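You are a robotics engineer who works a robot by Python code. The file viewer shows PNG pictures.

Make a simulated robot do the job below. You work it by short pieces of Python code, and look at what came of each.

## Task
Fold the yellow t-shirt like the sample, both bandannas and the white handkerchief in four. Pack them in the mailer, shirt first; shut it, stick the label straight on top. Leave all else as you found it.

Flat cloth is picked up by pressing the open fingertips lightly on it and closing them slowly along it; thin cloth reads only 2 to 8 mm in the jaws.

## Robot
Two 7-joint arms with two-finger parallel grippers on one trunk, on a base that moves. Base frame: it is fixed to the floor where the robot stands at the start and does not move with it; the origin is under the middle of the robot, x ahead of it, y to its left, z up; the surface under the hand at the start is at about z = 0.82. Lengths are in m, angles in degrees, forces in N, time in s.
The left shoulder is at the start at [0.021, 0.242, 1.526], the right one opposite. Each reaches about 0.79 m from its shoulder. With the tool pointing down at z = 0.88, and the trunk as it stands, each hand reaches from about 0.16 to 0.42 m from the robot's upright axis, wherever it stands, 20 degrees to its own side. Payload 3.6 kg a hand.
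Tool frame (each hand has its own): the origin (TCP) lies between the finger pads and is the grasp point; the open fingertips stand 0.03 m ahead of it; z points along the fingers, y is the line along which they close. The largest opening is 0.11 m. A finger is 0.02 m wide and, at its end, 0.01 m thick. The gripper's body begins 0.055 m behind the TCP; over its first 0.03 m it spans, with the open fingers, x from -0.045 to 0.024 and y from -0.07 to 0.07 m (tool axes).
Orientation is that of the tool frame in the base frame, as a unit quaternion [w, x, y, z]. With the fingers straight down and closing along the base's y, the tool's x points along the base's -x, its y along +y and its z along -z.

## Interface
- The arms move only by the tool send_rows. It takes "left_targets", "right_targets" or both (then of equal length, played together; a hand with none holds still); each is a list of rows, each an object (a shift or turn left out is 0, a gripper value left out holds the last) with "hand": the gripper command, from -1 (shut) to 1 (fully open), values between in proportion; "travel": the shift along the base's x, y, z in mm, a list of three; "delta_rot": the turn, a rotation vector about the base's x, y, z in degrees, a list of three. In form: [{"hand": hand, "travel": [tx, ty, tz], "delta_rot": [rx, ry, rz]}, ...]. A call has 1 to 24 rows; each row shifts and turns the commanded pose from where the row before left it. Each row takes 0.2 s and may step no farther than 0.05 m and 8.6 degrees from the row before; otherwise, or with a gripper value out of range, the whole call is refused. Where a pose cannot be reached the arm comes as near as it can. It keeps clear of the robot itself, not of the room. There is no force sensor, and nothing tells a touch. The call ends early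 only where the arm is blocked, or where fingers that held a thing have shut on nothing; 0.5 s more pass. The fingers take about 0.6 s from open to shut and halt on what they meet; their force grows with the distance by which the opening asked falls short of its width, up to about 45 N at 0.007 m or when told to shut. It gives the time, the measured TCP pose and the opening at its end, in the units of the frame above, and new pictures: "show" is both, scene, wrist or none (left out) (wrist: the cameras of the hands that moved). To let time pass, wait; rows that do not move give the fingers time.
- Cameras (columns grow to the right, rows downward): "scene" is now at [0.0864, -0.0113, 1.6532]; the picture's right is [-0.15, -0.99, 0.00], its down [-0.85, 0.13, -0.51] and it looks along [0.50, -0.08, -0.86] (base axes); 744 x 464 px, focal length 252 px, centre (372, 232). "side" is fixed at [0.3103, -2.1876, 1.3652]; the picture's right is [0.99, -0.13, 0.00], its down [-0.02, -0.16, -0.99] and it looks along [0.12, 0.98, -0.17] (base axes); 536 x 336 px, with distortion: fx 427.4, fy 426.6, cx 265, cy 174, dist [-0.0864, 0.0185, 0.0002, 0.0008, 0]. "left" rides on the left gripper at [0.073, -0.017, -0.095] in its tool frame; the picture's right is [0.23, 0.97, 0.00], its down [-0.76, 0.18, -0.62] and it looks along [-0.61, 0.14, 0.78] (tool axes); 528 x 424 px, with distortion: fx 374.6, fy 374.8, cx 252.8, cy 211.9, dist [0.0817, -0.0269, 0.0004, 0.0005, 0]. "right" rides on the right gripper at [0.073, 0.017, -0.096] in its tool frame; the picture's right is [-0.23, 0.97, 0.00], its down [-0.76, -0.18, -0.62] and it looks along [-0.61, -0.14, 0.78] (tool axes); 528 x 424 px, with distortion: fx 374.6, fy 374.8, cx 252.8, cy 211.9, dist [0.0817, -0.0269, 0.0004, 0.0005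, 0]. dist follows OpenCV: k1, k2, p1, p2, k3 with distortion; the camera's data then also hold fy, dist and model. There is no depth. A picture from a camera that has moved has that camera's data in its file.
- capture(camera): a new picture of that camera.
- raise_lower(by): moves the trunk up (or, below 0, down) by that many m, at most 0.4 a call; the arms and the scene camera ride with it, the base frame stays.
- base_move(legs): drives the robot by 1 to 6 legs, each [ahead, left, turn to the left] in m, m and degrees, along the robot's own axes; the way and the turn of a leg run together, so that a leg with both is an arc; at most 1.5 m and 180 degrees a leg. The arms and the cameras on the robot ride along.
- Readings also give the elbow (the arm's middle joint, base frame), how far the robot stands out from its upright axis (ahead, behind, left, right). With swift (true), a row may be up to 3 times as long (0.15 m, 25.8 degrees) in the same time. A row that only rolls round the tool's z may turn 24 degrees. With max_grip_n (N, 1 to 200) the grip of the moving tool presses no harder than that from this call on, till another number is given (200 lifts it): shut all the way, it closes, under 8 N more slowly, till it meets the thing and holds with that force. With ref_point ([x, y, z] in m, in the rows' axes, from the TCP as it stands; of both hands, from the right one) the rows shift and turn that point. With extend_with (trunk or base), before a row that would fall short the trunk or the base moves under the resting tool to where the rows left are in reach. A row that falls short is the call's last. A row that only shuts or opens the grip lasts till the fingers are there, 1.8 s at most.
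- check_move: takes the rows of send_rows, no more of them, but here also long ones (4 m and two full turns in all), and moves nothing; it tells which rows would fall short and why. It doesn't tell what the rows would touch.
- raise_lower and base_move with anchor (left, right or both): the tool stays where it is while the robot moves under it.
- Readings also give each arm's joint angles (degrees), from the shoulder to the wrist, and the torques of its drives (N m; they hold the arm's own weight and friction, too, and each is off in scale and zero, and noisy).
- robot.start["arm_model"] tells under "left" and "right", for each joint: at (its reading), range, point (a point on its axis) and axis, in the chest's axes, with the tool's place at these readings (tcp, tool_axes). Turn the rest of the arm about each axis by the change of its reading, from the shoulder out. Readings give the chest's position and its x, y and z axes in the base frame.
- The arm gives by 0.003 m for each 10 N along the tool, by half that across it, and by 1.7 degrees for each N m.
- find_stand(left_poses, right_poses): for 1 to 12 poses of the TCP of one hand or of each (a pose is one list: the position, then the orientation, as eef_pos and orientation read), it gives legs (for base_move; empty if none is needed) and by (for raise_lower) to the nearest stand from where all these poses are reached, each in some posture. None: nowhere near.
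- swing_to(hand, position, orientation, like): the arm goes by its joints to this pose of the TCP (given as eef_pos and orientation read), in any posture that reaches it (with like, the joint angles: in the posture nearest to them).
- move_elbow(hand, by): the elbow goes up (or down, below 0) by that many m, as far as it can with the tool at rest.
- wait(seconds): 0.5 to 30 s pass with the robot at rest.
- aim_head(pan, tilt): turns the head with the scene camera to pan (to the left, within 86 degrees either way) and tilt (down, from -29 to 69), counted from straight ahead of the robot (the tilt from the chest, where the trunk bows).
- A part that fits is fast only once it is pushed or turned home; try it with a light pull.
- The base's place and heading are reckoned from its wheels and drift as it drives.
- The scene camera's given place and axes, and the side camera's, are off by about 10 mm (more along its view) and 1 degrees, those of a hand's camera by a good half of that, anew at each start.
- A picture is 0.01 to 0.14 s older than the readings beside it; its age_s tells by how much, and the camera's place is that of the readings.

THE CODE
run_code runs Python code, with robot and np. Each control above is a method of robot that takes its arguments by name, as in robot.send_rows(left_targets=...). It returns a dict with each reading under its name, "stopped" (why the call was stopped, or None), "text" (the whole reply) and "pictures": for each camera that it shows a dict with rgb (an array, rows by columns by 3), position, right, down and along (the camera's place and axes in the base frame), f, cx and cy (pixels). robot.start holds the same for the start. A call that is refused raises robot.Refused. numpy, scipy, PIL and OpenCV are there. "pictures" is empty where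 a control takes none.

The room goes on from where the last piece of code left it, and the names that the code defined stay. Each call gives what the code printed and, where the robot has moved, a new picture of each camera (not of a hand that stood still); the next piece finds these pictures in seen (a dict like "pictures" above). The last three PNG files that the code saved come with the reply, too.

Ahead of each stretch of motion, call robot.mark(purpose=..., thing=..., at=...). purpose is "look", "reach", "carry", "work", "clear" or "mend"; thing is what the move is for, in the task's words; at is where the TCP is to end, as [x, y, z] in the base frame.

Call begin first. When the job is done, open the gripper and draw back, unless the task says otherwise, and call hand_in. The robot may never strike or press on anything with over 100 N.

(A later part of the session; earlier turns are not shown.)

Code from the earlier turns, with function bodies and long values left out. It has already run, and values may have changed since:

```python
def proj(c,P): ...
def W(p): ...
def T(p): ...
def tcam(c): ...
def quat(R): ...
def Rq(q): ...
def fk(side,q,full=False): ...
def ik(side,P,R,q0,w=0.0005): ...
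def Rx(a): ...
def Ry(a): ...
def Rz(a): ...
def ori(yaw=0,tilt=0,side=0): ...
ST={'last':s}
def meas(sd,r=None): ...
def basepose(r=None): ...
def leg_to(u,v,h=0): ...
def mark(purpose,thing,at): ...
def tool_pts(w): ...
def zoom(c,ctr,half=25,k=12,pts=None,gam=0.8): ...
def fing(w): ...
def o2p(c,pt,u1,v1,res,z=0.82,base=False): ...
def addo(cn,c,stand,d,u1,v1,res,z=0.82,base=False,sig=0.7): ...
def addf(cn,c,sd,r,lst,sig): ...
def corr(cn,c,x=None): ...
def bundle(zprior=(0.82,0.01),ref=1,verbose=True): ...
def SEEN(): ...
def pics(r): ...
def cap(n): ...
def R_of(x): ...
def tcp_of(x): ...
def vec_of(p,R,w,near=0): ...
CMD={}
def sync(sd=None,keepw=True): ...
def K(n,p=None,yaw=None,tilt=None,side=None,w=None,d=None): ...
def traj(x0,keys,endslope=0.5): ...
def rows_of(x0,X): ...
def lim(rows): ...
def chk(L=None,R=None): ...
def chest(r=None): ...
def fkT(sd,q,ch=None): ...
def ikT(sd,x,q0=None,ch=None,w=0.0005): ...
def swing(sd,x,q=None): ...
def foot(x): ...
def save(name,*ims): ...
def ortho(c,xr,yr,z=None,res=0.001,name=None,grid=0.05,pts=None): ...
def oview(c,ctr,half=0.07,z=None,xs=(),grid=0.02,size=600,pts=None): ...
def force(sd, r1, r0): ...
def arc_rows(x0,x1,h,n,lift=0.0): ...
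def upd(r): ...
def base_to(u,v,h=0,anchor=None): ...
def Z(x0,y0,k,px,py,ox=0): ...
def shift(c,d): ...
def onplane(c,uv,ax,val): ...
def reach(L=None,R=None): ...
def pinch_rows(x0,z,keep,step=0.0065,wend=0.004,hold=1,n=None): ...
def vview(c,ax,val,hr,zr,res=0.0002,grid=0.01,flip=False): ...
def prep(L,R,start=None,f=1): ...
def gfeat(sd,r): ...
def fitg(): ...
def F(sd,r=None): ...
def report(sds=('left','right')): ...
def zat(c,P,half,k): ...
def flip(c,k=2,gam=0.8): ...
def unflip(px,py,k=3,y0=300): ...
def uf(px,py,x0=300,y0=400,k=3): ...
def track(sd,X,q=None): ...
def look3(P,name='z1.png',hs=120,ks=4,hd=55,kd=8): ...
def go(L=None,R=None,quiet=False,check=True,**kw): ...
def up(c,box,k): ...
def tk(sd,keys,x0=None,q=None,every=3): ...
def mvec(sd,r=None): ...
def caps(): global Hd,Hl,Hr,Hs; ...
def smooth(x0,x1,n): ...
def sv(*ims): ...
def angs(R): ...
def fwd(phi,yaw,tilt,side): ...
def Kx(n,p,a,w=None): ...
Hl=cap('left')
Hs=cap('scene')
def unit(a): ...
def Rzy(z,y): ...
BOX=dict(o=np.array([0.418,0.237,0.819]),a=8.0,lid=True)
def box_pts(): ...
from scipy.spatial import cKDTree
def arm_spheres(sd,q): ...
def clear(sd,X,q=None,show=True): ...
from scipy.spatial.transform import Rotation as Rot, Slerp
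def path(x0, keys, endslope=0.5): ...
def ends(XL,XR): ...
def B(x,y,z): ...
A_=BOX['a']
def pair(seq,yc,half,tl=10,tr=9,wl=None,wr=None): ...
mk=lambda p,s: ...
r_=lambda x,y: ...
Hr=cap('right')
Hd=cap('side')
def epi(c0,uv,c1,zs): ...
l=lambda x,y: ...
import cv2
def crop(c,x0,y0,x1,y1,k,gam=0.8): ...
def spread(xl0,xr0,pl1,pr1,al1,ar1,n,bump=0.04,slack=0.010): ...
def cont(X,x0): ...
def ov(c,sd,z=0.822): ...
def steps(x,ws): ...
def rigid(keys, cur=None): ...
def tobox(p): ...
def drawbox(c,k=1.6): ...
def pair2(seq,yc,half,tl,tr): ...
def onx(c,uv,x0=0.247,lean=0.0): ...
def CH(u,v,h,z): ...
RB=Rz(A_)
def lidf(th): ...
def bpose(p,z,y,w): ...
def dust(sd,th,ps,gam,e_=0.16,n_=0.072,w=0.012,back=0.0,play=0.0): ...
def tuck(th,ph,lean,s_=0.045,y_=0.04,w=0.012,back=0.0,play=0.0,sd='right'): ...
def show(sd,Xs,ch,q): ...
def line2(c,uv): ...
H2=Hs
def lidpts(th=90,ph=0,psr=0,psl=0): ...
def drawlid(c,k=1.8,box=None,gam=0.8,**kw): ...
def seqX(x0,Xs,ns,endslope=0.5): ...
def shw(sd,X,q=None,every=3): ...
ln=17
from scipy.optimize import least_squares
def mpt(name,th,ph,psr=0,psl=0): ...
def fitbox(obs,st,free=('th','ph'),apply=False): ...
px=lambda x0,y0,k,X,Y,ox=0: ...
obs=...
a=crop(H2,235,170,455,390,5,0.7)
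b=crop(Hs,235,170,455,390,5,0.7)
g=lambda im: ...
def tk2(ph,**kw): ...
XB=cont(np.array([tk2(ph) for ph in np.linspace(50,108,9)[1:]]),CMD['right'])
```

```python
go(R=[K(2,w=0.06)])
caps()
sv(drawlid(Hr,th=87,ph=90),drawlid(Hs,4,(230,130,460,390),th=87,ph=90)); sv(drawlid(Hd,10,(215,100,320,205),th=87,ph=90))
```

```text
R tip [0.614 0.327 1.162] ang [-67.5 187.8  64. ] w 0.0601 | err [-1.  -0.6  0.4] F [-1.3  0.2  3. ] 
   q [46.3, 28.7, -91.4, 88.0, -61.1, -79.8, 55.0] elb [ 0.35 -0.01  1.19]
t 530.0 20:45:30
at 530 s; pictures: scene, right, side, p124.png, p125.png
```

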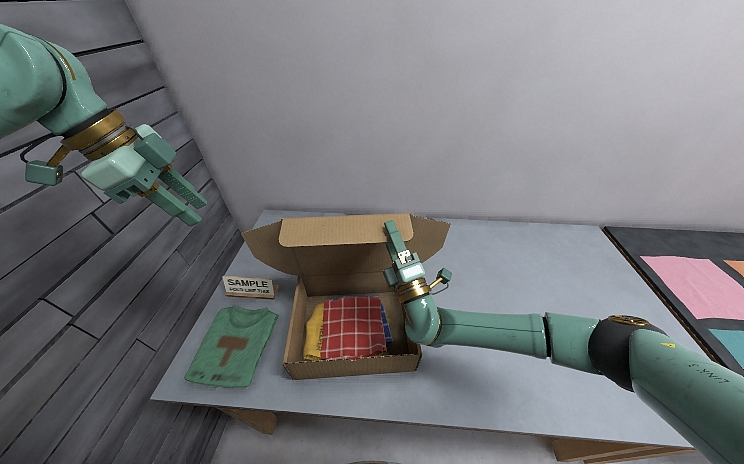

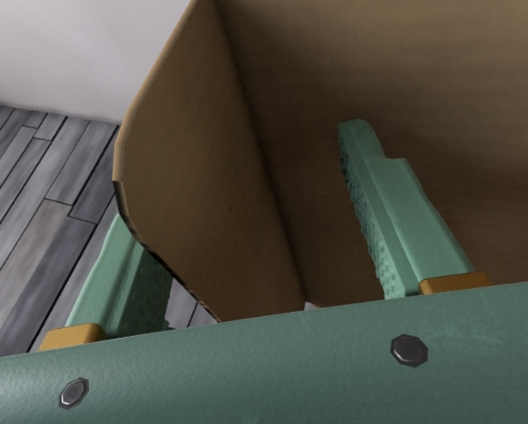

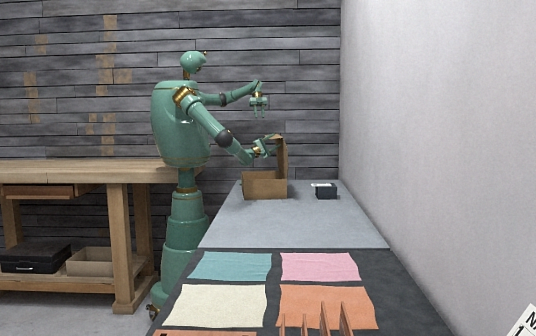

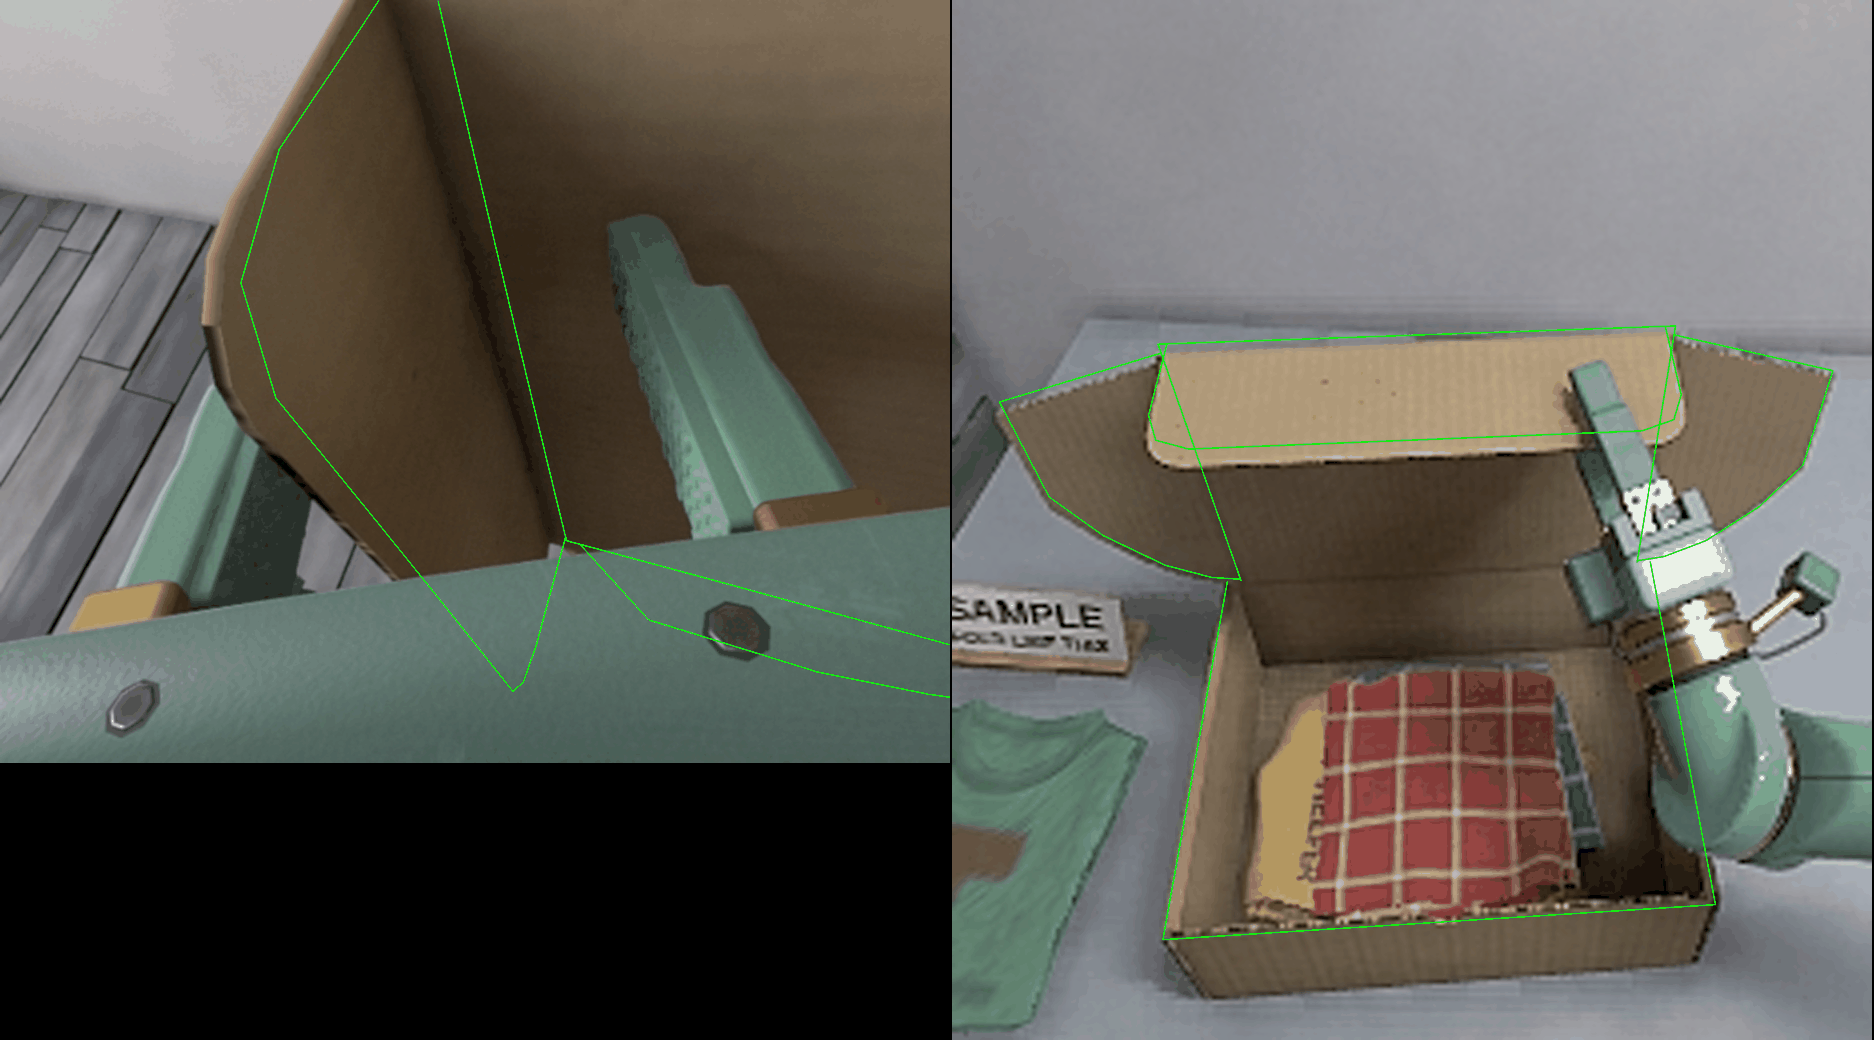

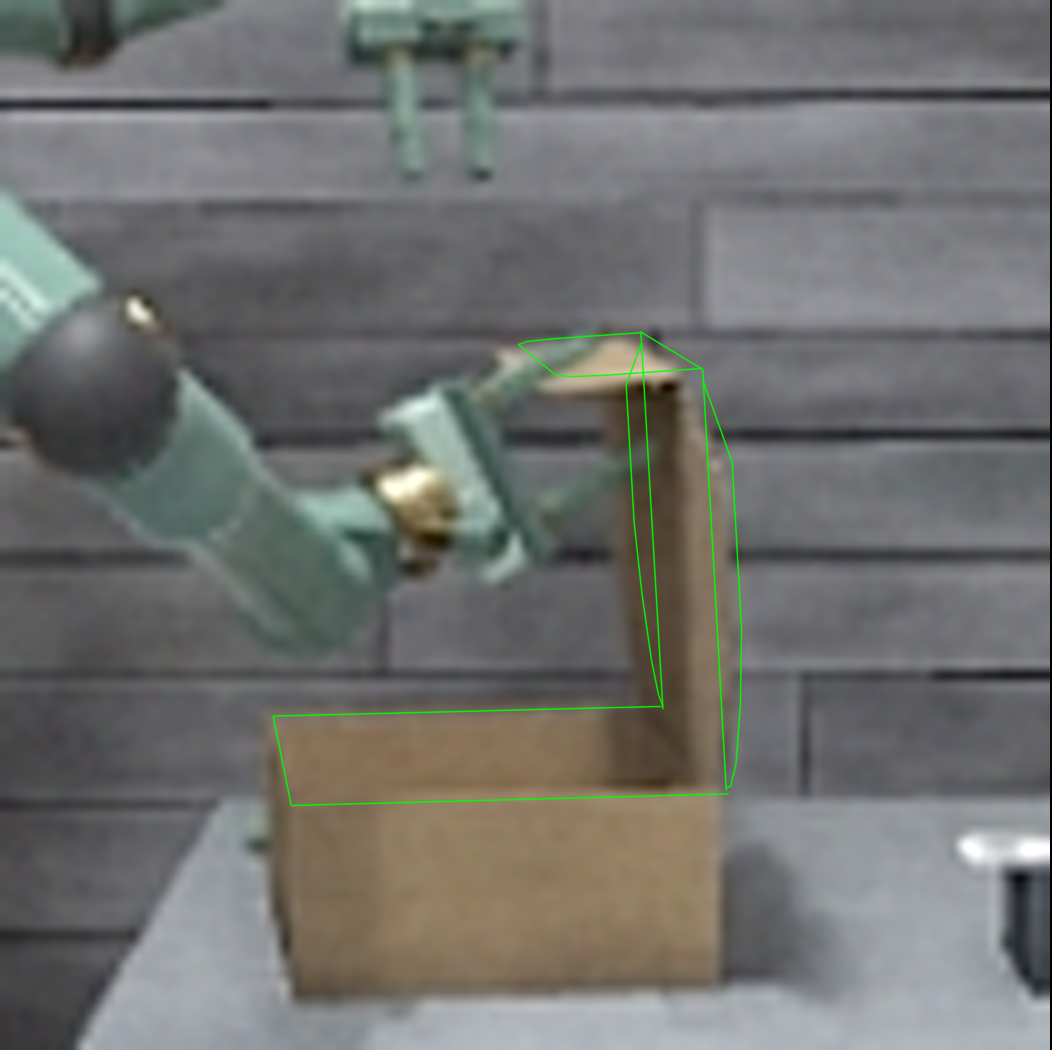

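```python
YR,YL=0.0105,0.3035
G=42; DK=dict(e_=0.162,n_=0.071)
xr=CMD['right']; 
pre=dust('right',87,0,G,w=0.05,back=0.085,**DK); ins=dust('right',87,0,G,w=0.045,**DK)
Rm=lambda f: Slerp([0,1],Rot.from_matrix([R_of(xr),R_of(pre)]))(f).as_matrix()
XR=path(xr,[(3,B(0.160,0.035,1.172),Rm(0.15),0.06),(5,B(0.165,-0.07,1.18),Rm(0.55),0.055),(5,pre[:3],Rm(1.0),0.05),(4,ins[:3],Rm(1.0),0.045)])
preL=dust('left',87,0,G,w=0.05,back=0.085,**DK); insL=dust('left',87,0,G,w=0.045,**DK)
for x in(preL,insL): x[:3]+=RB@[-0.003,0,0]
XL=path(CMD['left'],[(13,preL[:3],R_of(preL),0.05),(4,insL[:3],R_of(insL),0.045)])
o=shw('right',XR,every=2); o=shw('left',XL,every=4)
print(reach(XL,XR))
# distance of hand/arm spheres from the lid model
def lidcloud(**kw):
    L=lidpts(**kw); P=[]
    for l in L[:4]:
        c=l.mean(0)
        for a,b in zip(l,np.roll(l,-1,0)):
            for t in np.linspace(0,1,max(2,int(np.linalg.norm(a-b)/0.006))):
                for s in np.linspace(0,1,20): P.append(c+s*(a+t*(b-a)-c))
    for z in np.arange(0.82,0.9326,0.0075):
        for x in np.arange(0,0.249,0.006): P+=[B(x,0.004,z),B(x,0.31,z)]
        for y in np.arange(0,0.315,0.006): P+=[B(0.0015,y,z),B(0.248,y,z)]
    return np.array(P)
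def hand_pts(sd,x):
    R_=R_of(x); S=[]
    for s in(1,-1):
        for z in np.arange(-0.003,-0.085,-0.008):
            th_=0.01 if z>-0.02 else 0.018
            for xx in(-0.007,0.007):
                for yy in(0.003,th_-0.003): S.append((x[:3]+R_@[xx,s*(x[6]/2+yy),z],0.003,'finger'))
    for xx in np.linspace(-0.04,0.019,6):
        for y in np.linspace(-0.065,0.065,12):
            for z in(-0.09,-0.11,-0.13): S.append((x[:3]+R_@[xx,y,z],0.005,'body'))
    S.append((x[:3]+R_@[0.076,-0.017 if sd=='left' else 0.017,-0.135],0.027,'cam'))
    return S
def clr(sd,X,states,q=None):
    o=track(sd,X,q); best={}; cache={}
    for i,(x,r) in enumerate(zip(X,o)):
        st=states if isinstance(states,dict) else states[i]; key=tuple(sorted(st.items()))
        if key not in cache: cache[key]=cKDTree(lidcloud(**st))
        S=hand_pts(sd,x)+[s for s in arm_spheres(sd,r[:7]) if s[2] in('upper','fore','wrist','flange')]
        d=cache[key].query(np.array([s[0] for s in S]))[0]-np.array([s[1] for s in S])
        for dd,s in zip(d,S):
            if dd<best.get(s[2],(9,))[0]: best[s[2]]=(round(float(dd),3),i)
    print(sd,{k:v for k,v in best.items() if v[0]<0.06}); return o
for ph in(45,70): clr('right',XR[2:],dict(th=87,ph=ph)); 
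o=clr('left',XL,dict(th=87,ph=60))
```

```text
r [0.17  0.049 1.169] [ 116.   -3. -106.] q [ 47.  38. -92. 106. -50. -75.  47.] err [0. 0.] elb [-0.12 -0.28  1.21] wr [-0.03 -0.02  1.11]
r [0.159 0.016 1.174] [119.   4. -93.] q [ 52.  50. -92. 120. -36. -65.  41.] err [0. 0.] elb [-0.14 -0.32  1.25] wr [-0.05 -0.07  1.16]
r [ 0.159 -0.032  1.178] [121.  13. -77.] q [ 64.  63. -95. 126. -16. -45.  35.] err [0. 0.] elb [-0.16 -0.37  1.32] wr [-0.03 -0.13  1.23]
r [ 0.165 -0.07   1.18 ] [120.  22. -61.] q [  90.   69. -113.  122.   17.  -23.   14.] err [0. 0.] elb [-0.17 -0.39  1.38] wr [ 0.   -0.18  1.28]
r [ 0.193 -0.095  1.175] [115.  32. -41.] q [  97.   64. -112.  103.  117.  -29.  -66.] err [0. 0.] elb [-0.15 -0.37  1.4 ] wr [ 0.09 -0.22  1.32]
r [ 0.23  -0.114  1.164] [106.  40. -17.] q [  91.   50. -104.   71.  153.  -65.  -72.] err [0. 0.] elb [-0.09 -0.33  1.39] wr [ 0.19 -0.26  1.33]
r [ 0.237 -0.11   1.145] [100.  42.  -4.] q [ 86.  40. -99.  52. 162. -84. -68.] err [0. 0.] elb [-0.05 -0.28  1.37] wr [ 0.23 -0.26  1.31]
r [ 0.239 -0.073  1.107] [100.  42.  -4.] q [  82.   36. -100.   52.  160.  -77.  -70.] err [0. 0.] elb [-0.04 -0.27  1.35] wr [ 0.23 -0.22  1.27]
r [ 0.24  -0.061  1.094] [100.  42.  -4.] q [  81.   35. -100.   51.  159.  -75.  -71.] err [0. 0.] elb [-0.04 -0.26  1.34] wr [ 0.23 -0.21  1.26]
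l [0.157 0.407 1.246] [-76.  27.   1.] q [  79.   57.  -64.   90.  137. -107.  -16.] err [0. 0.] elb [-0.11  0.62  1.37] wr [0.14 0.51 1.44]
l [0.197 0.422 1.212] [-80.  34.   2.] q [  74.   51.  -61.   74.  138. -105.  -33.] err [0. 0.] elb [-0.09  0.61  1.35] wr [0.18 0.54 1.39]
l [0.229 0.431 1.169] [-84.  40.   3.] q [  70.   43.  -57.   54.  141. -106.  -50.] err [0. 0.] elb [-0.07  0.57  1.32] wr [0.22 0.57 1.34]
l [0.236 0.387 1.106] [-85.  42.   4.] q [ 65.  37. -57.  50. 135. -97. -58.] err [0. 0.] elb [-0.06  0.55  1.29] wr [0.23 0.53 1.27]
l [0.237 0.374 1.094] [-85.  42.   4.] q [ 63.  36. -57.  50. 134. -95. -59.] err [0. 0.] elb [-0.06  0.54  1.29] wr [0.23 0.52 1.26]
stretched 17 -> 25
every row is in reach
right {'finger': (0.023, 14), 'body': (0.037, 14), 'flange': (0.046, 14)}
right {'finger': (0.009, 0), 'body': (0.037, 14), 'flange': (0.046, 14)}
left {'finger': (0.02, 16), 'body': (0.036, 16), 'flange': (0.046, 16)}
at 530 s; pictures: scene, side
```

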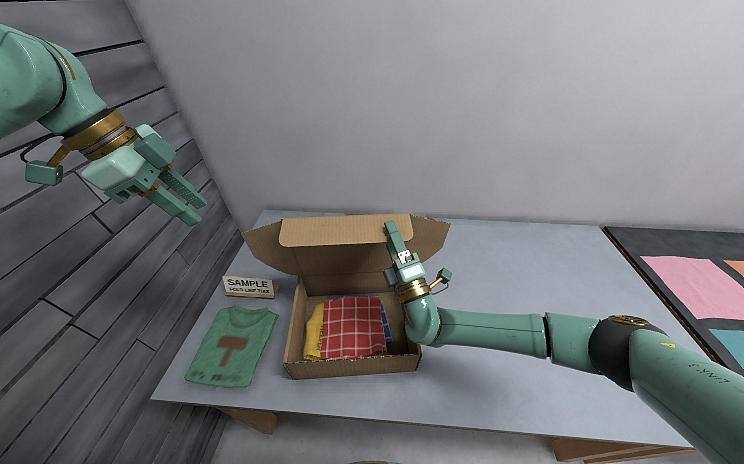

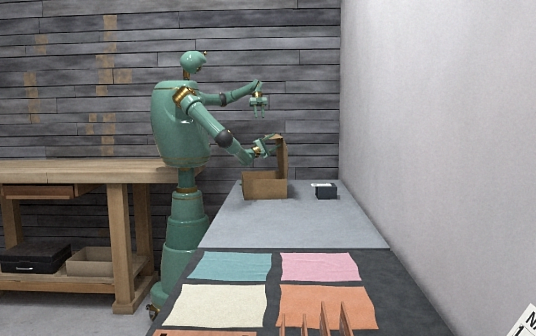

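```python
Rt=lambda ph,l: R_of(tuck(88,ph,l))
XR=path(xr,[(3,B(0.152,0.05,1.172),Rt(98,17),0.06),(5,B(0.135,0.01,1.172),Rt(58,17),0.05),(5,B(0.185,-0.075,1.18),Rt(20,28),0.045),(4,pre[:3],R_of(pre),0.045),(4,ins[:3],R_of(ins),0.045)])
XL=path(CMD['left'],[(17,preL[:3],R_of(preL),0.045),(4,insL[:3],R_of(insL),0.045)])
o=shw('right',XR,every=2)
for ph in(30,50,70): clr('right',XR[2:],dict(th=87,ph=ph))
print(reach(XL,XR))
```

```text
r [0.165 0.057 1.17 ] [ 114.   -5. -105.] q [ 46.  37. -91. 107. -47. -77.  42.] err [0. 0.] elb [-0.12 -0.27  1.21] wr [-0.04 -0.01  1.11]
r [0.147 0.043 1.172] [114.  -1. -92.] q [ 48.  43. -90. 121. -28. -76.  31.] err [0. 0.] elb [-0.13 -0.3   1.23] wr [-0.06 -0.02  1.16]
r [0.139 0.028 1.172] [114.   4. -77.] q [ 53.  48. -87. 130.  -1. -76.  23.] err [0. 0.] elb [-0.13 -0.32  1.26] wr [-0.06 -0.04  1.22]
r [0.135 0.01  1.172] [112.   8. -61.] q [ 62.  52. -85. 134.  27. -76.  17.] err [0. 0.] elb [-0.12 -0.33  1.3 ] wr [-0.05 -0.05  1.28]
r [ 0.146 -0.022  1.175] [112.  16. -47.] q [ 72.  59. -84. 128.  55. -61.   0.] err [0. 0.] elb [-0.13 -0.36  1.34] wr [ 0.   -0.1   1.32]
r [ 0.172 -0.06   1.179] [110.  23. -32.] q [ 78.  60. -82. 111.  93. -59. -28.] err [0. 0.] elb [-0.13 -0.36  1.36] wr [ 0.07 -0.16  1.35]
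r [ 0.199 -0.089  1.178] [107.  30. -20.] q [ 78.  55. -79.  91. 121. -71. -45.] err [0. 0.] elb [-0.11 -0.34  1.36] wr [ 0.14 -0.2   1.36]
r [ 0.23  -0.113  1.166] [103.  38. -10.] q [ 77.  46. -76.  65. 140. -86. -56.] err [0. 0.] elb [-0.08 -0.31  1.35] wr [ 0.21 -0.25  1.34]
r [ 0.237 -0.11   1.144] [100.  42.  -4.] q [ 75.  40. -75.  52. 147. -93. -59.] err [0. 0.] elb [-0.06 -0.28  1.33] wr [ 0.23 -0.26  1.31]
r [ 0.239 -0.073  1.107] [100.  42.  -4.] q [ 72.  36. -76.  52. 143. -86. -61.] err [0. 0.] elb [-0.05 -0.27  1.31] wr [ 0.23 -0.22  1.27]
r [ 0.24  -0.061  1.094] [100.  42.  -4.] q [ 71.  34. -76.  51. 142. -84. -62.] err [0. 0.] elb [-0.05 -0.26  1.31] wr [ 0.23 -0.21  1.26]
right {'finger': (0.022, 16), 'body': (0.037, 18), 'flange': (0.046, 18)}
right {'finger': (0.022, 16), 'body': (0.037, 18), 'flange': (0.046, 18)}
right {'finger': (0.013, 0), 'body': (0.037, 18), 'flange': (0.046, 18)}
every row is in reach
at 530 s; pictures: scene, side
```

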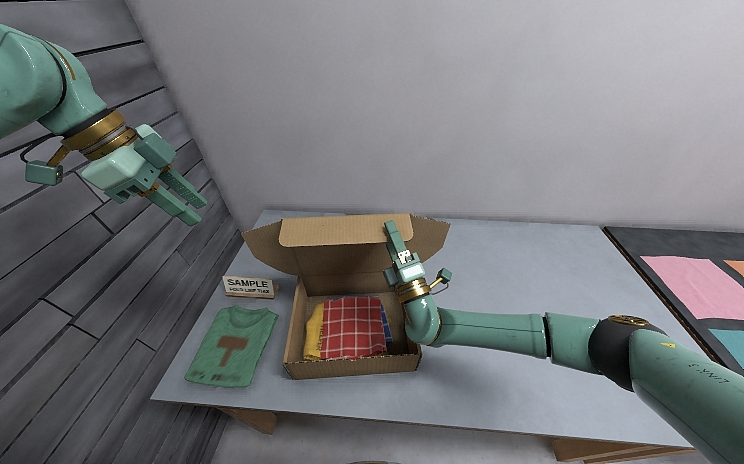

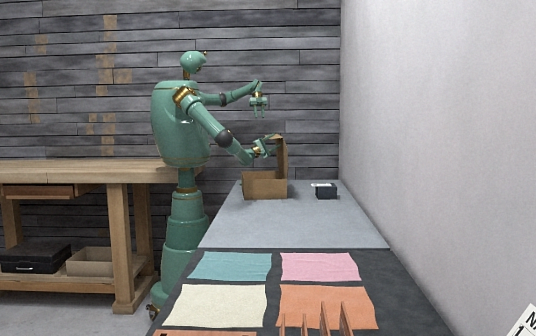

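```python
mark('reach','mailer side flaps',ins[:3])
go(XL[:17],XR[:17])
caps()
st=dict(th=87,ph=60)
sv(drawlid(Hl,**st),drawlid(Hr,**st)); sv(drawlid(Hs,4,(230,130,460,390),**st),drawlid(Hd,10,(225,100,320,205),**st))
```

```text
L tip [0.6   0.692 1.157] ang [-85.3  41.8   4. ] w 0.0436 | err [-0.6 -0.5 -0.7] F [-0.1 -0.2  1.5] 
   q [69.0, 41.5, -55.9, 49.8, 140.9, -106.7, -53.8] elb [0.29 0.79 1.32]
R tip [0.673 0.147 1.157] ang [100.2  41.9  -4.4] w 0.0443 | err [ 0.2 -1.3 -0.2] F [0.  0.9 0.4] 
   q [78.1, 41.3, -78.3, 52.8, 149.9, -93.0, -59.2] elb [ 0.4  -0.06  1.35]
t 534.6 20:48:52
at 535 s; pictures: scene, right, left, side, p126.png, p127.png
```

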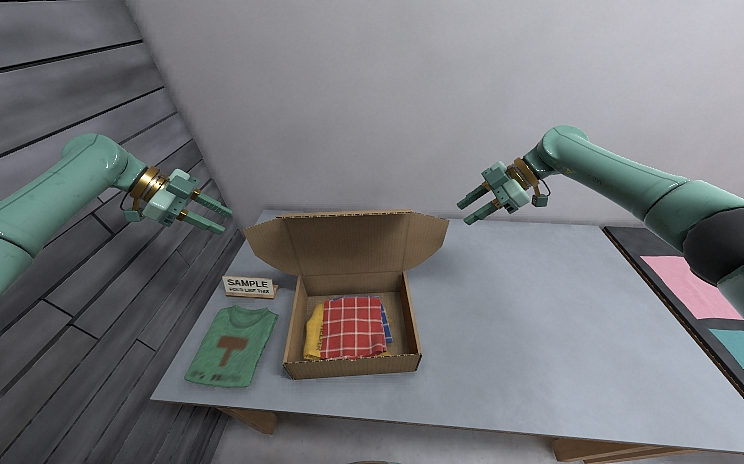

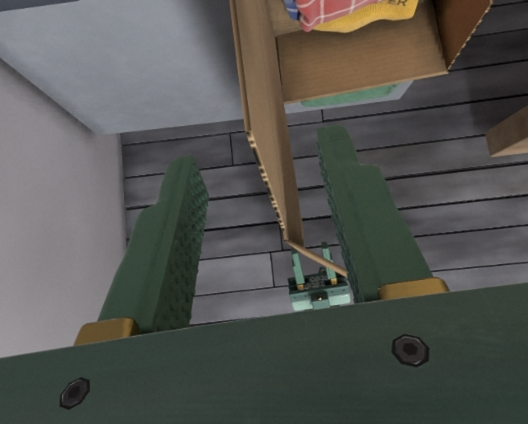

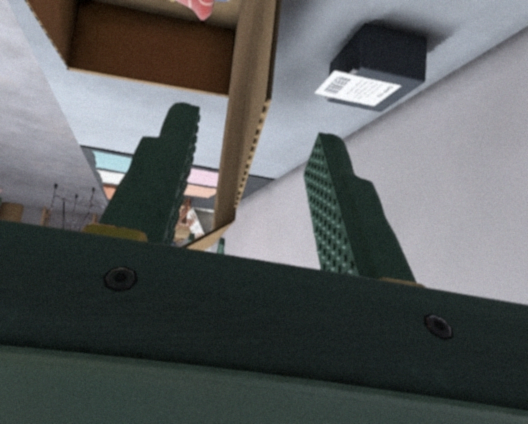

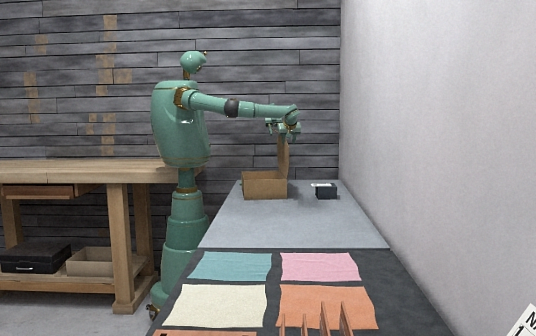

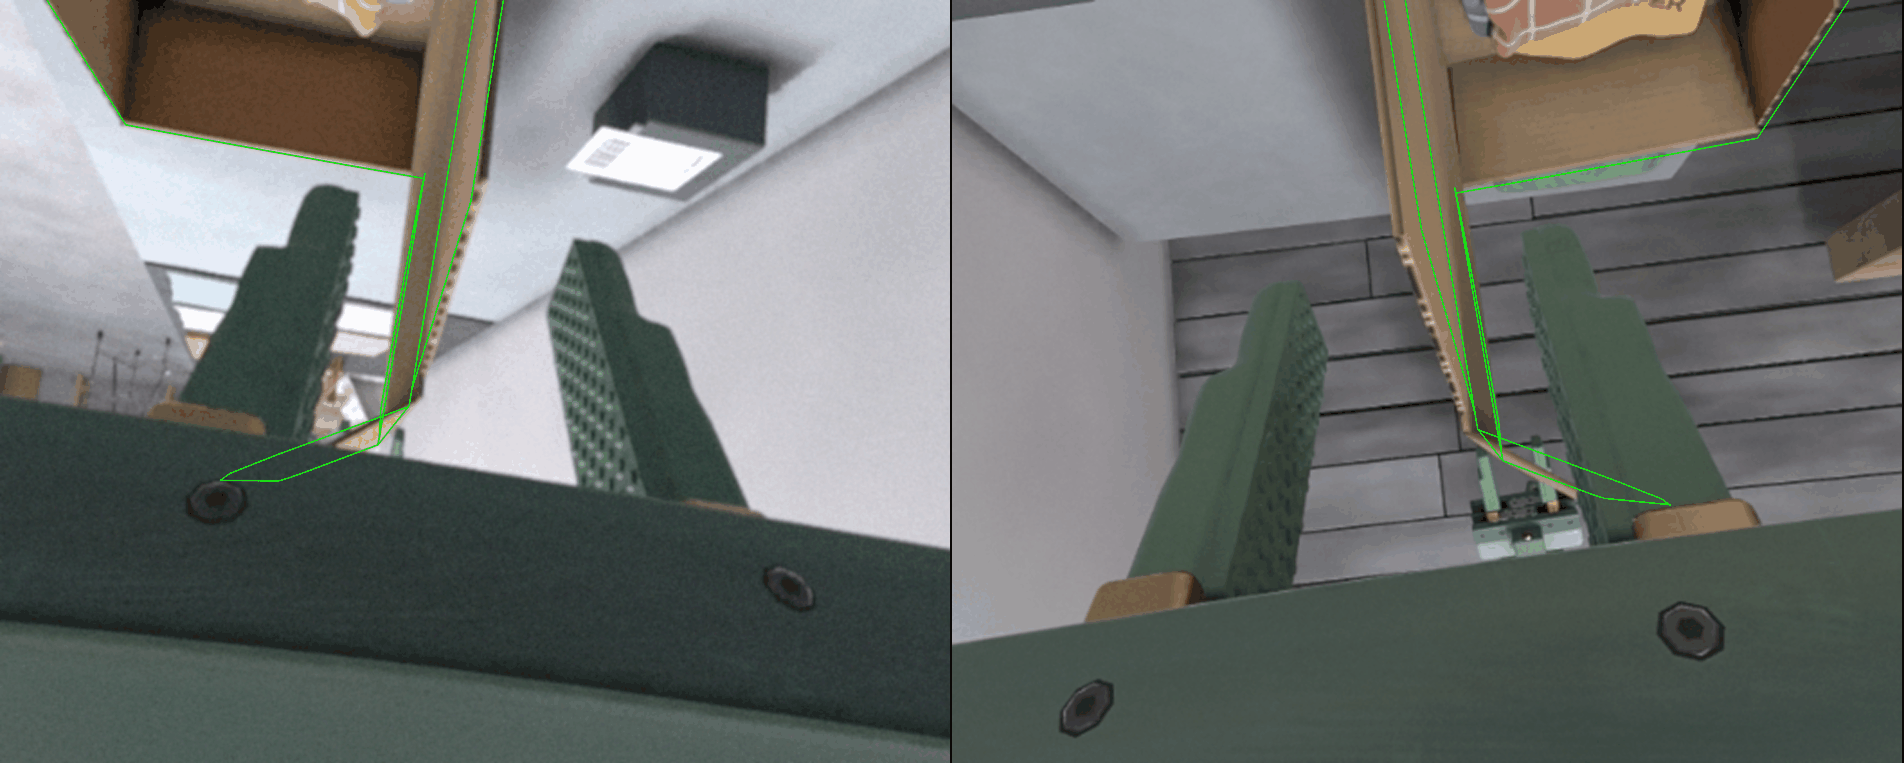

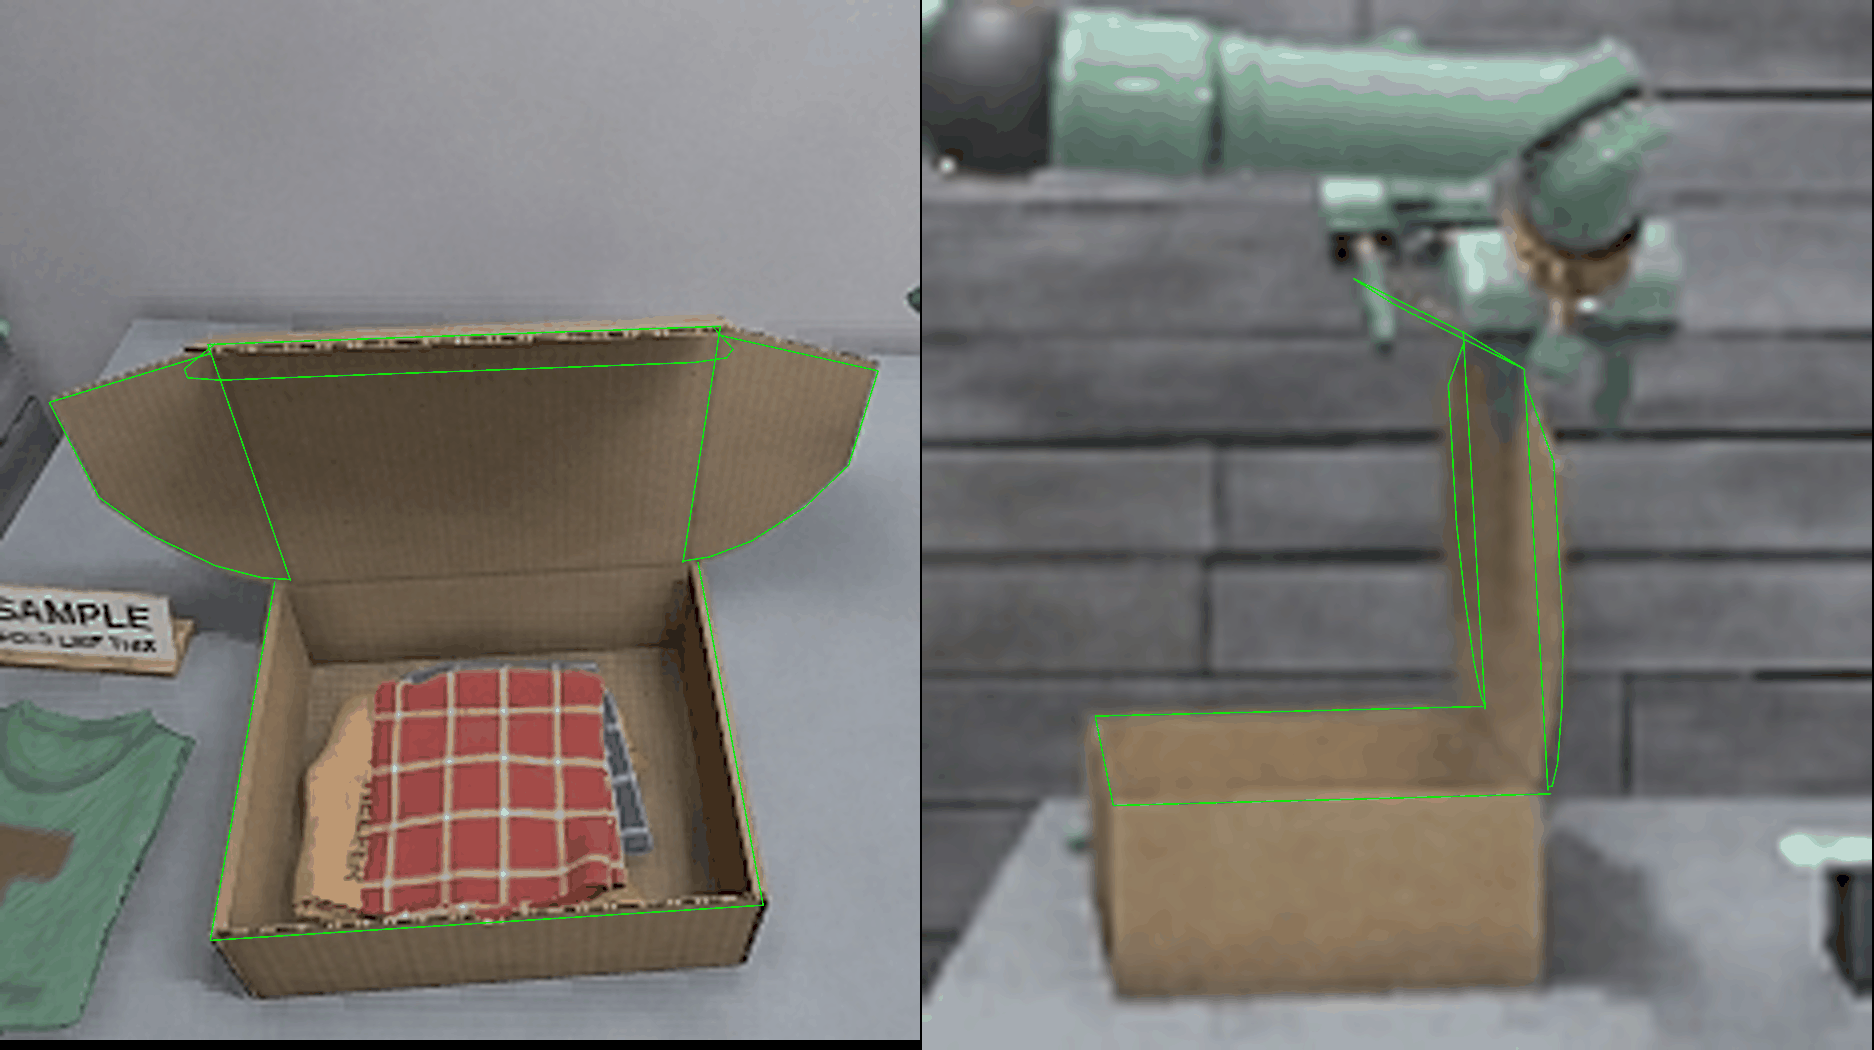

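```python
HLlab=Hl
YR,YL=0.0095,0.3045
OFF={'left':RB@[-0.003,0.001,-0.002],'right':np.zeros(3)}
def D(sd,th,ps,**kw):
    x=dust(sd,th,ps,G,**{**DK,**kw}); x[:3]+=OFF[sd]; return x
XS={}
for sd in('left','right'):
    a=seqX(CMD[sd],[D(sd,88.7,0,w=0.02)],[5])
    b=np.array([D(sd,88.7,0,w=0.009)]+[D(sd,88.7,ps,w=0.009,play=min(7,ps/3)) for ps in np.linspace(0,96,15)[1:]])
    c=np.array([D(sd,th,96,w=0.0,play=2) for th in np.linspace(88.7,50,9)])
    XS[sd]=[cont(a,CMD[sd])]; XS[sd].append(cont(b,a[-1])); XS[sd].append(cont(c,b[-1]))
    X=np.vstack(XS[sd]); o=shw(sd,X)
    sts=[dict(th=88.7,ph=52)]*6+[dict(th=88.7,ph=52,psr=round(p),psl=round(p)) for p in np.linspace(0,96,15)[1:]]+[dict(th=round(t),ph=52,psr=96,psl=96) for t in np.linspace(88.7,50,9)]
    o=clr(sd,X,sts)
print(reach(np.vstack(XS['left']),np.vstack(XS['right'])))
```

```text
l [0.238 0.397 1.117] [-84.  42.   3.] q [  66.   37.  -57.   47.  137. -101.  -57.] err [0. 0.] elb [-0.06  0.54  1.3 ] wr [0.23 0.54 1.28]
l [0.241 0.376 1.092] [-84.  42.   2.] q [ 65.  33. -57.  44. 135. -99. -59.] err [0. 0.] elb [-0.05  0.53  1.29] wr [0.24 0.52 1.26]
l [0.216 0.372 1.092] [-56.  43.   2.] q [ 53.  51. -58.  83. 113. -64. -29.] err [0. 0.] elb [-0.12  0.61  1.28] wr [0.14 0.5  1.25]
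l [0.195 0.359 1.091] [-35.  43.   1.] q [ 47.  56. -58. 103.  80. -53.  12.] err [0. 0.] elb [-0.15  0.62  1.27] wr [0.08 0.46 1.25]
l [0.179 0.339 1.091] [-14.  43.   1.] q [ 40.  51. -54. 115.  54. -69.  56.] err [0. 0.] elb [-0.16  0.61  1.24] wr [0.04 0.39 1.25]
l [0.171 0.315 1.091] [ 7. 43.  0.] q [ 37.  38. -53. 118.  45. -98.  88.] err [0. 0.] elb [-0.14  0.55  1.2 ] wr [0.02 0.32 1.25]
l [0.171 0.298 1.091] [15. 43. -0.] q [  36.   30.  -52.  115.   43. -111.   99.] err [0. 0.] elb [-0.13  0.51  1.18] wr [0.02 0.28 1.25]
l [0.133 0.298 1.067] [18. 58. -4.] q [ 27.  36. -63. 121.  15. -99. 108.] err [0. 0.] elb [-0.17  0.54  1.16] wr [-0.05  0.28  1.18]
l [0.102 0.298 1.035] [ 26.  72. -13.] q [ 21.  37. -73. 115. -16. -92. 123.] err [0. 0.] elb [-0.2   0.55  1.15] wr [-0.11  0.28  1.1 ]
l [0.087 0.298 1.009] [ 45.  80. -32.] q [ 18.  35. -78. 105. -33. -92. 136.] err [0. 0.] elb [-0.22  0.53  1.14] wr [-0.13  0.28  1.04]
left {'finger': (-0.001, 28), 'body': (0.035, 4), 'cam': (0.034, 28), 'flange': (0.045, 4)}
r [ 0.241 -0.083  1.118] [99. 42. -3.] q [ 75.  36. -79.  49. 147. -88. -61.] err [0. 0.] elb [-0.05 -0.26  1.33] wr [ 0.24 -0.23  1.28]
r [ 0.244 -0.061  1.094] [98. 42. -2.] q [ 73.  32. -79.  46. 146. -86. -63.] err [0. 0.] elb [-0.04 -0.25  1.31] wr [ 0.24 -0.21  1.26]
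r [ 0.219 -0.057  1.094] [71. 43. -2.] q [ 72.  50. -87.  84. 118. -48. -31.] err [0. 0.] elb [-0.1  -0.32  1.33] wr [ 0.15 -0.19  1.26]
r [ 0.198 -0.044  1.093] [50. 43. -1.] q [ 70.  54. -88. 103.  74. -42.  25.] err [0. 0.] elb [-0.12 -0.34  1.32] wr [ 0.08 -0.14  1.25]
r [ 0.182 -0.024  1.093] [29. 43. -1.] q [ 62.  49. -81. 114.  50. -65.  72.] err [0. 0.] elb [-0.11 -0.32  1.29] wr [ 0.04 -0.08  1.25]
r [ 0.174 -0.     1.093] [ 8. 43. -0.] q [ 58.  37. -79. 114.  49. -96. 105.] err [0. 0.] elb [-0.08 -0.27  1.26] wr [ 0.02 -0.    1.25]
r [0.174 0.017 1.093] [-1. 43.  0.] q [  57.   30.  -77.  111.   52. -109.  117.] err [0. 0.] elb [-0.07 -0.24  1.24] wr [0.02 0.04 1.25]
r [0.136 0.017 1.069] [-4. 58.  4.] q [  49.   32.  -86.  117.   27. -109.  129.] err [0. 0.] elb [-0.1  -0.25  1.21] wr [-0.05  0.04  1.19]
r [0.105 0.017 1.037] [-12.  72.  13.] q [  42.   31.  -97.  112.    2. -110.  142.] err [0. 0.] elb [-0.13 -0.24  1.18] wr [-0.1   0.04  1.1 ]
r [0.09  0.017 1.011] [-30.  80.  32.] q [  37.   28. -101.  102.  -12. -113.  152.] err [0. 0.] elb [-0.14 -0.23  1.16] wr [-0.13  0.04  1.04]
right {'finger': (-0.001, 20), 'body': (0.036, 19), 'cam': (0.032, 28), 'flange': (0.046, 24)}
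stretched 29 -> 34
every row is in reach
at 535 s; pictures: scene, side
```

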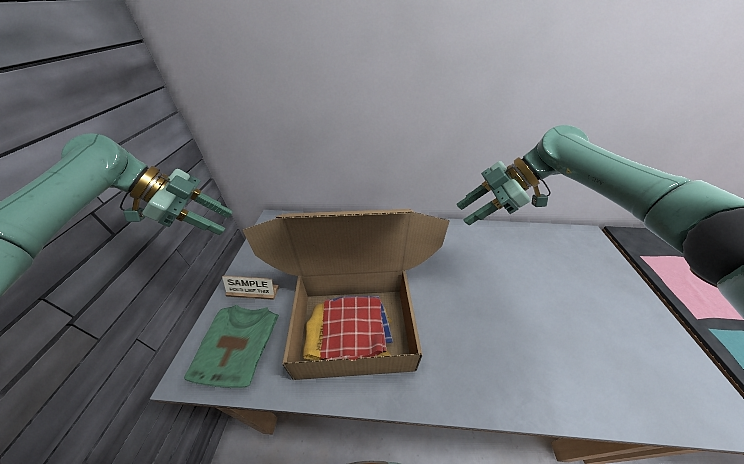

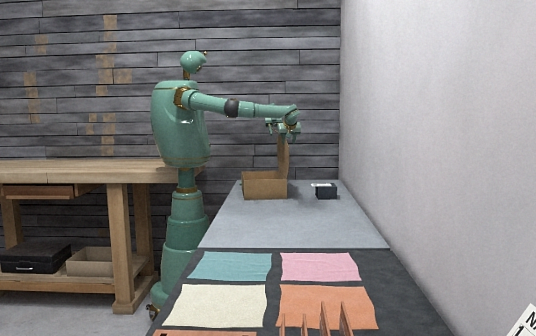

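```python
mark('work','mailer side flaps',XS['right'][1][-1][:3])
go(np.vstack(XS['left'][:2]),np.vstack(XS['right'][:2]))
caps()
st=dict(th=88.7,ph=52,psr=96,psl=96)
sv(drawlid(Hl,**st),drawlid(Hr,**st)); sv(drawlid(Hs,4,(230,130,460,390),**st),drawlid(Hd,10,(225,100,320,205),**st))
```

```text
stretched 20 -> 24
L tip [0.555 0.551 1.091] ang [20.9 43.5 -0.6] w 0.0083 | err [-0.2 -0.5  0.1] F [1.8 1.8 0.4] 
   q [41.5, 30.4, -59.2, 114.0, 46.8, -115.2, 110.8] elb [0.25 0.73 1.19]
R tip [0.594 0.273 1.094] ang [-6.  43.6  0.5] w 0.0090 | err [-0.6 -0.9  1.2] F [ 0.  -1.4  1.2] 
   q [59.8, 28.3, -80.6, 109.9, 55.6, -113.4, 126.0] elb [0.39 0.   1.25]
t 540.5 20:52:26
at 540 s; pictures: scene, right, left, side, p128.png, p129.png
```

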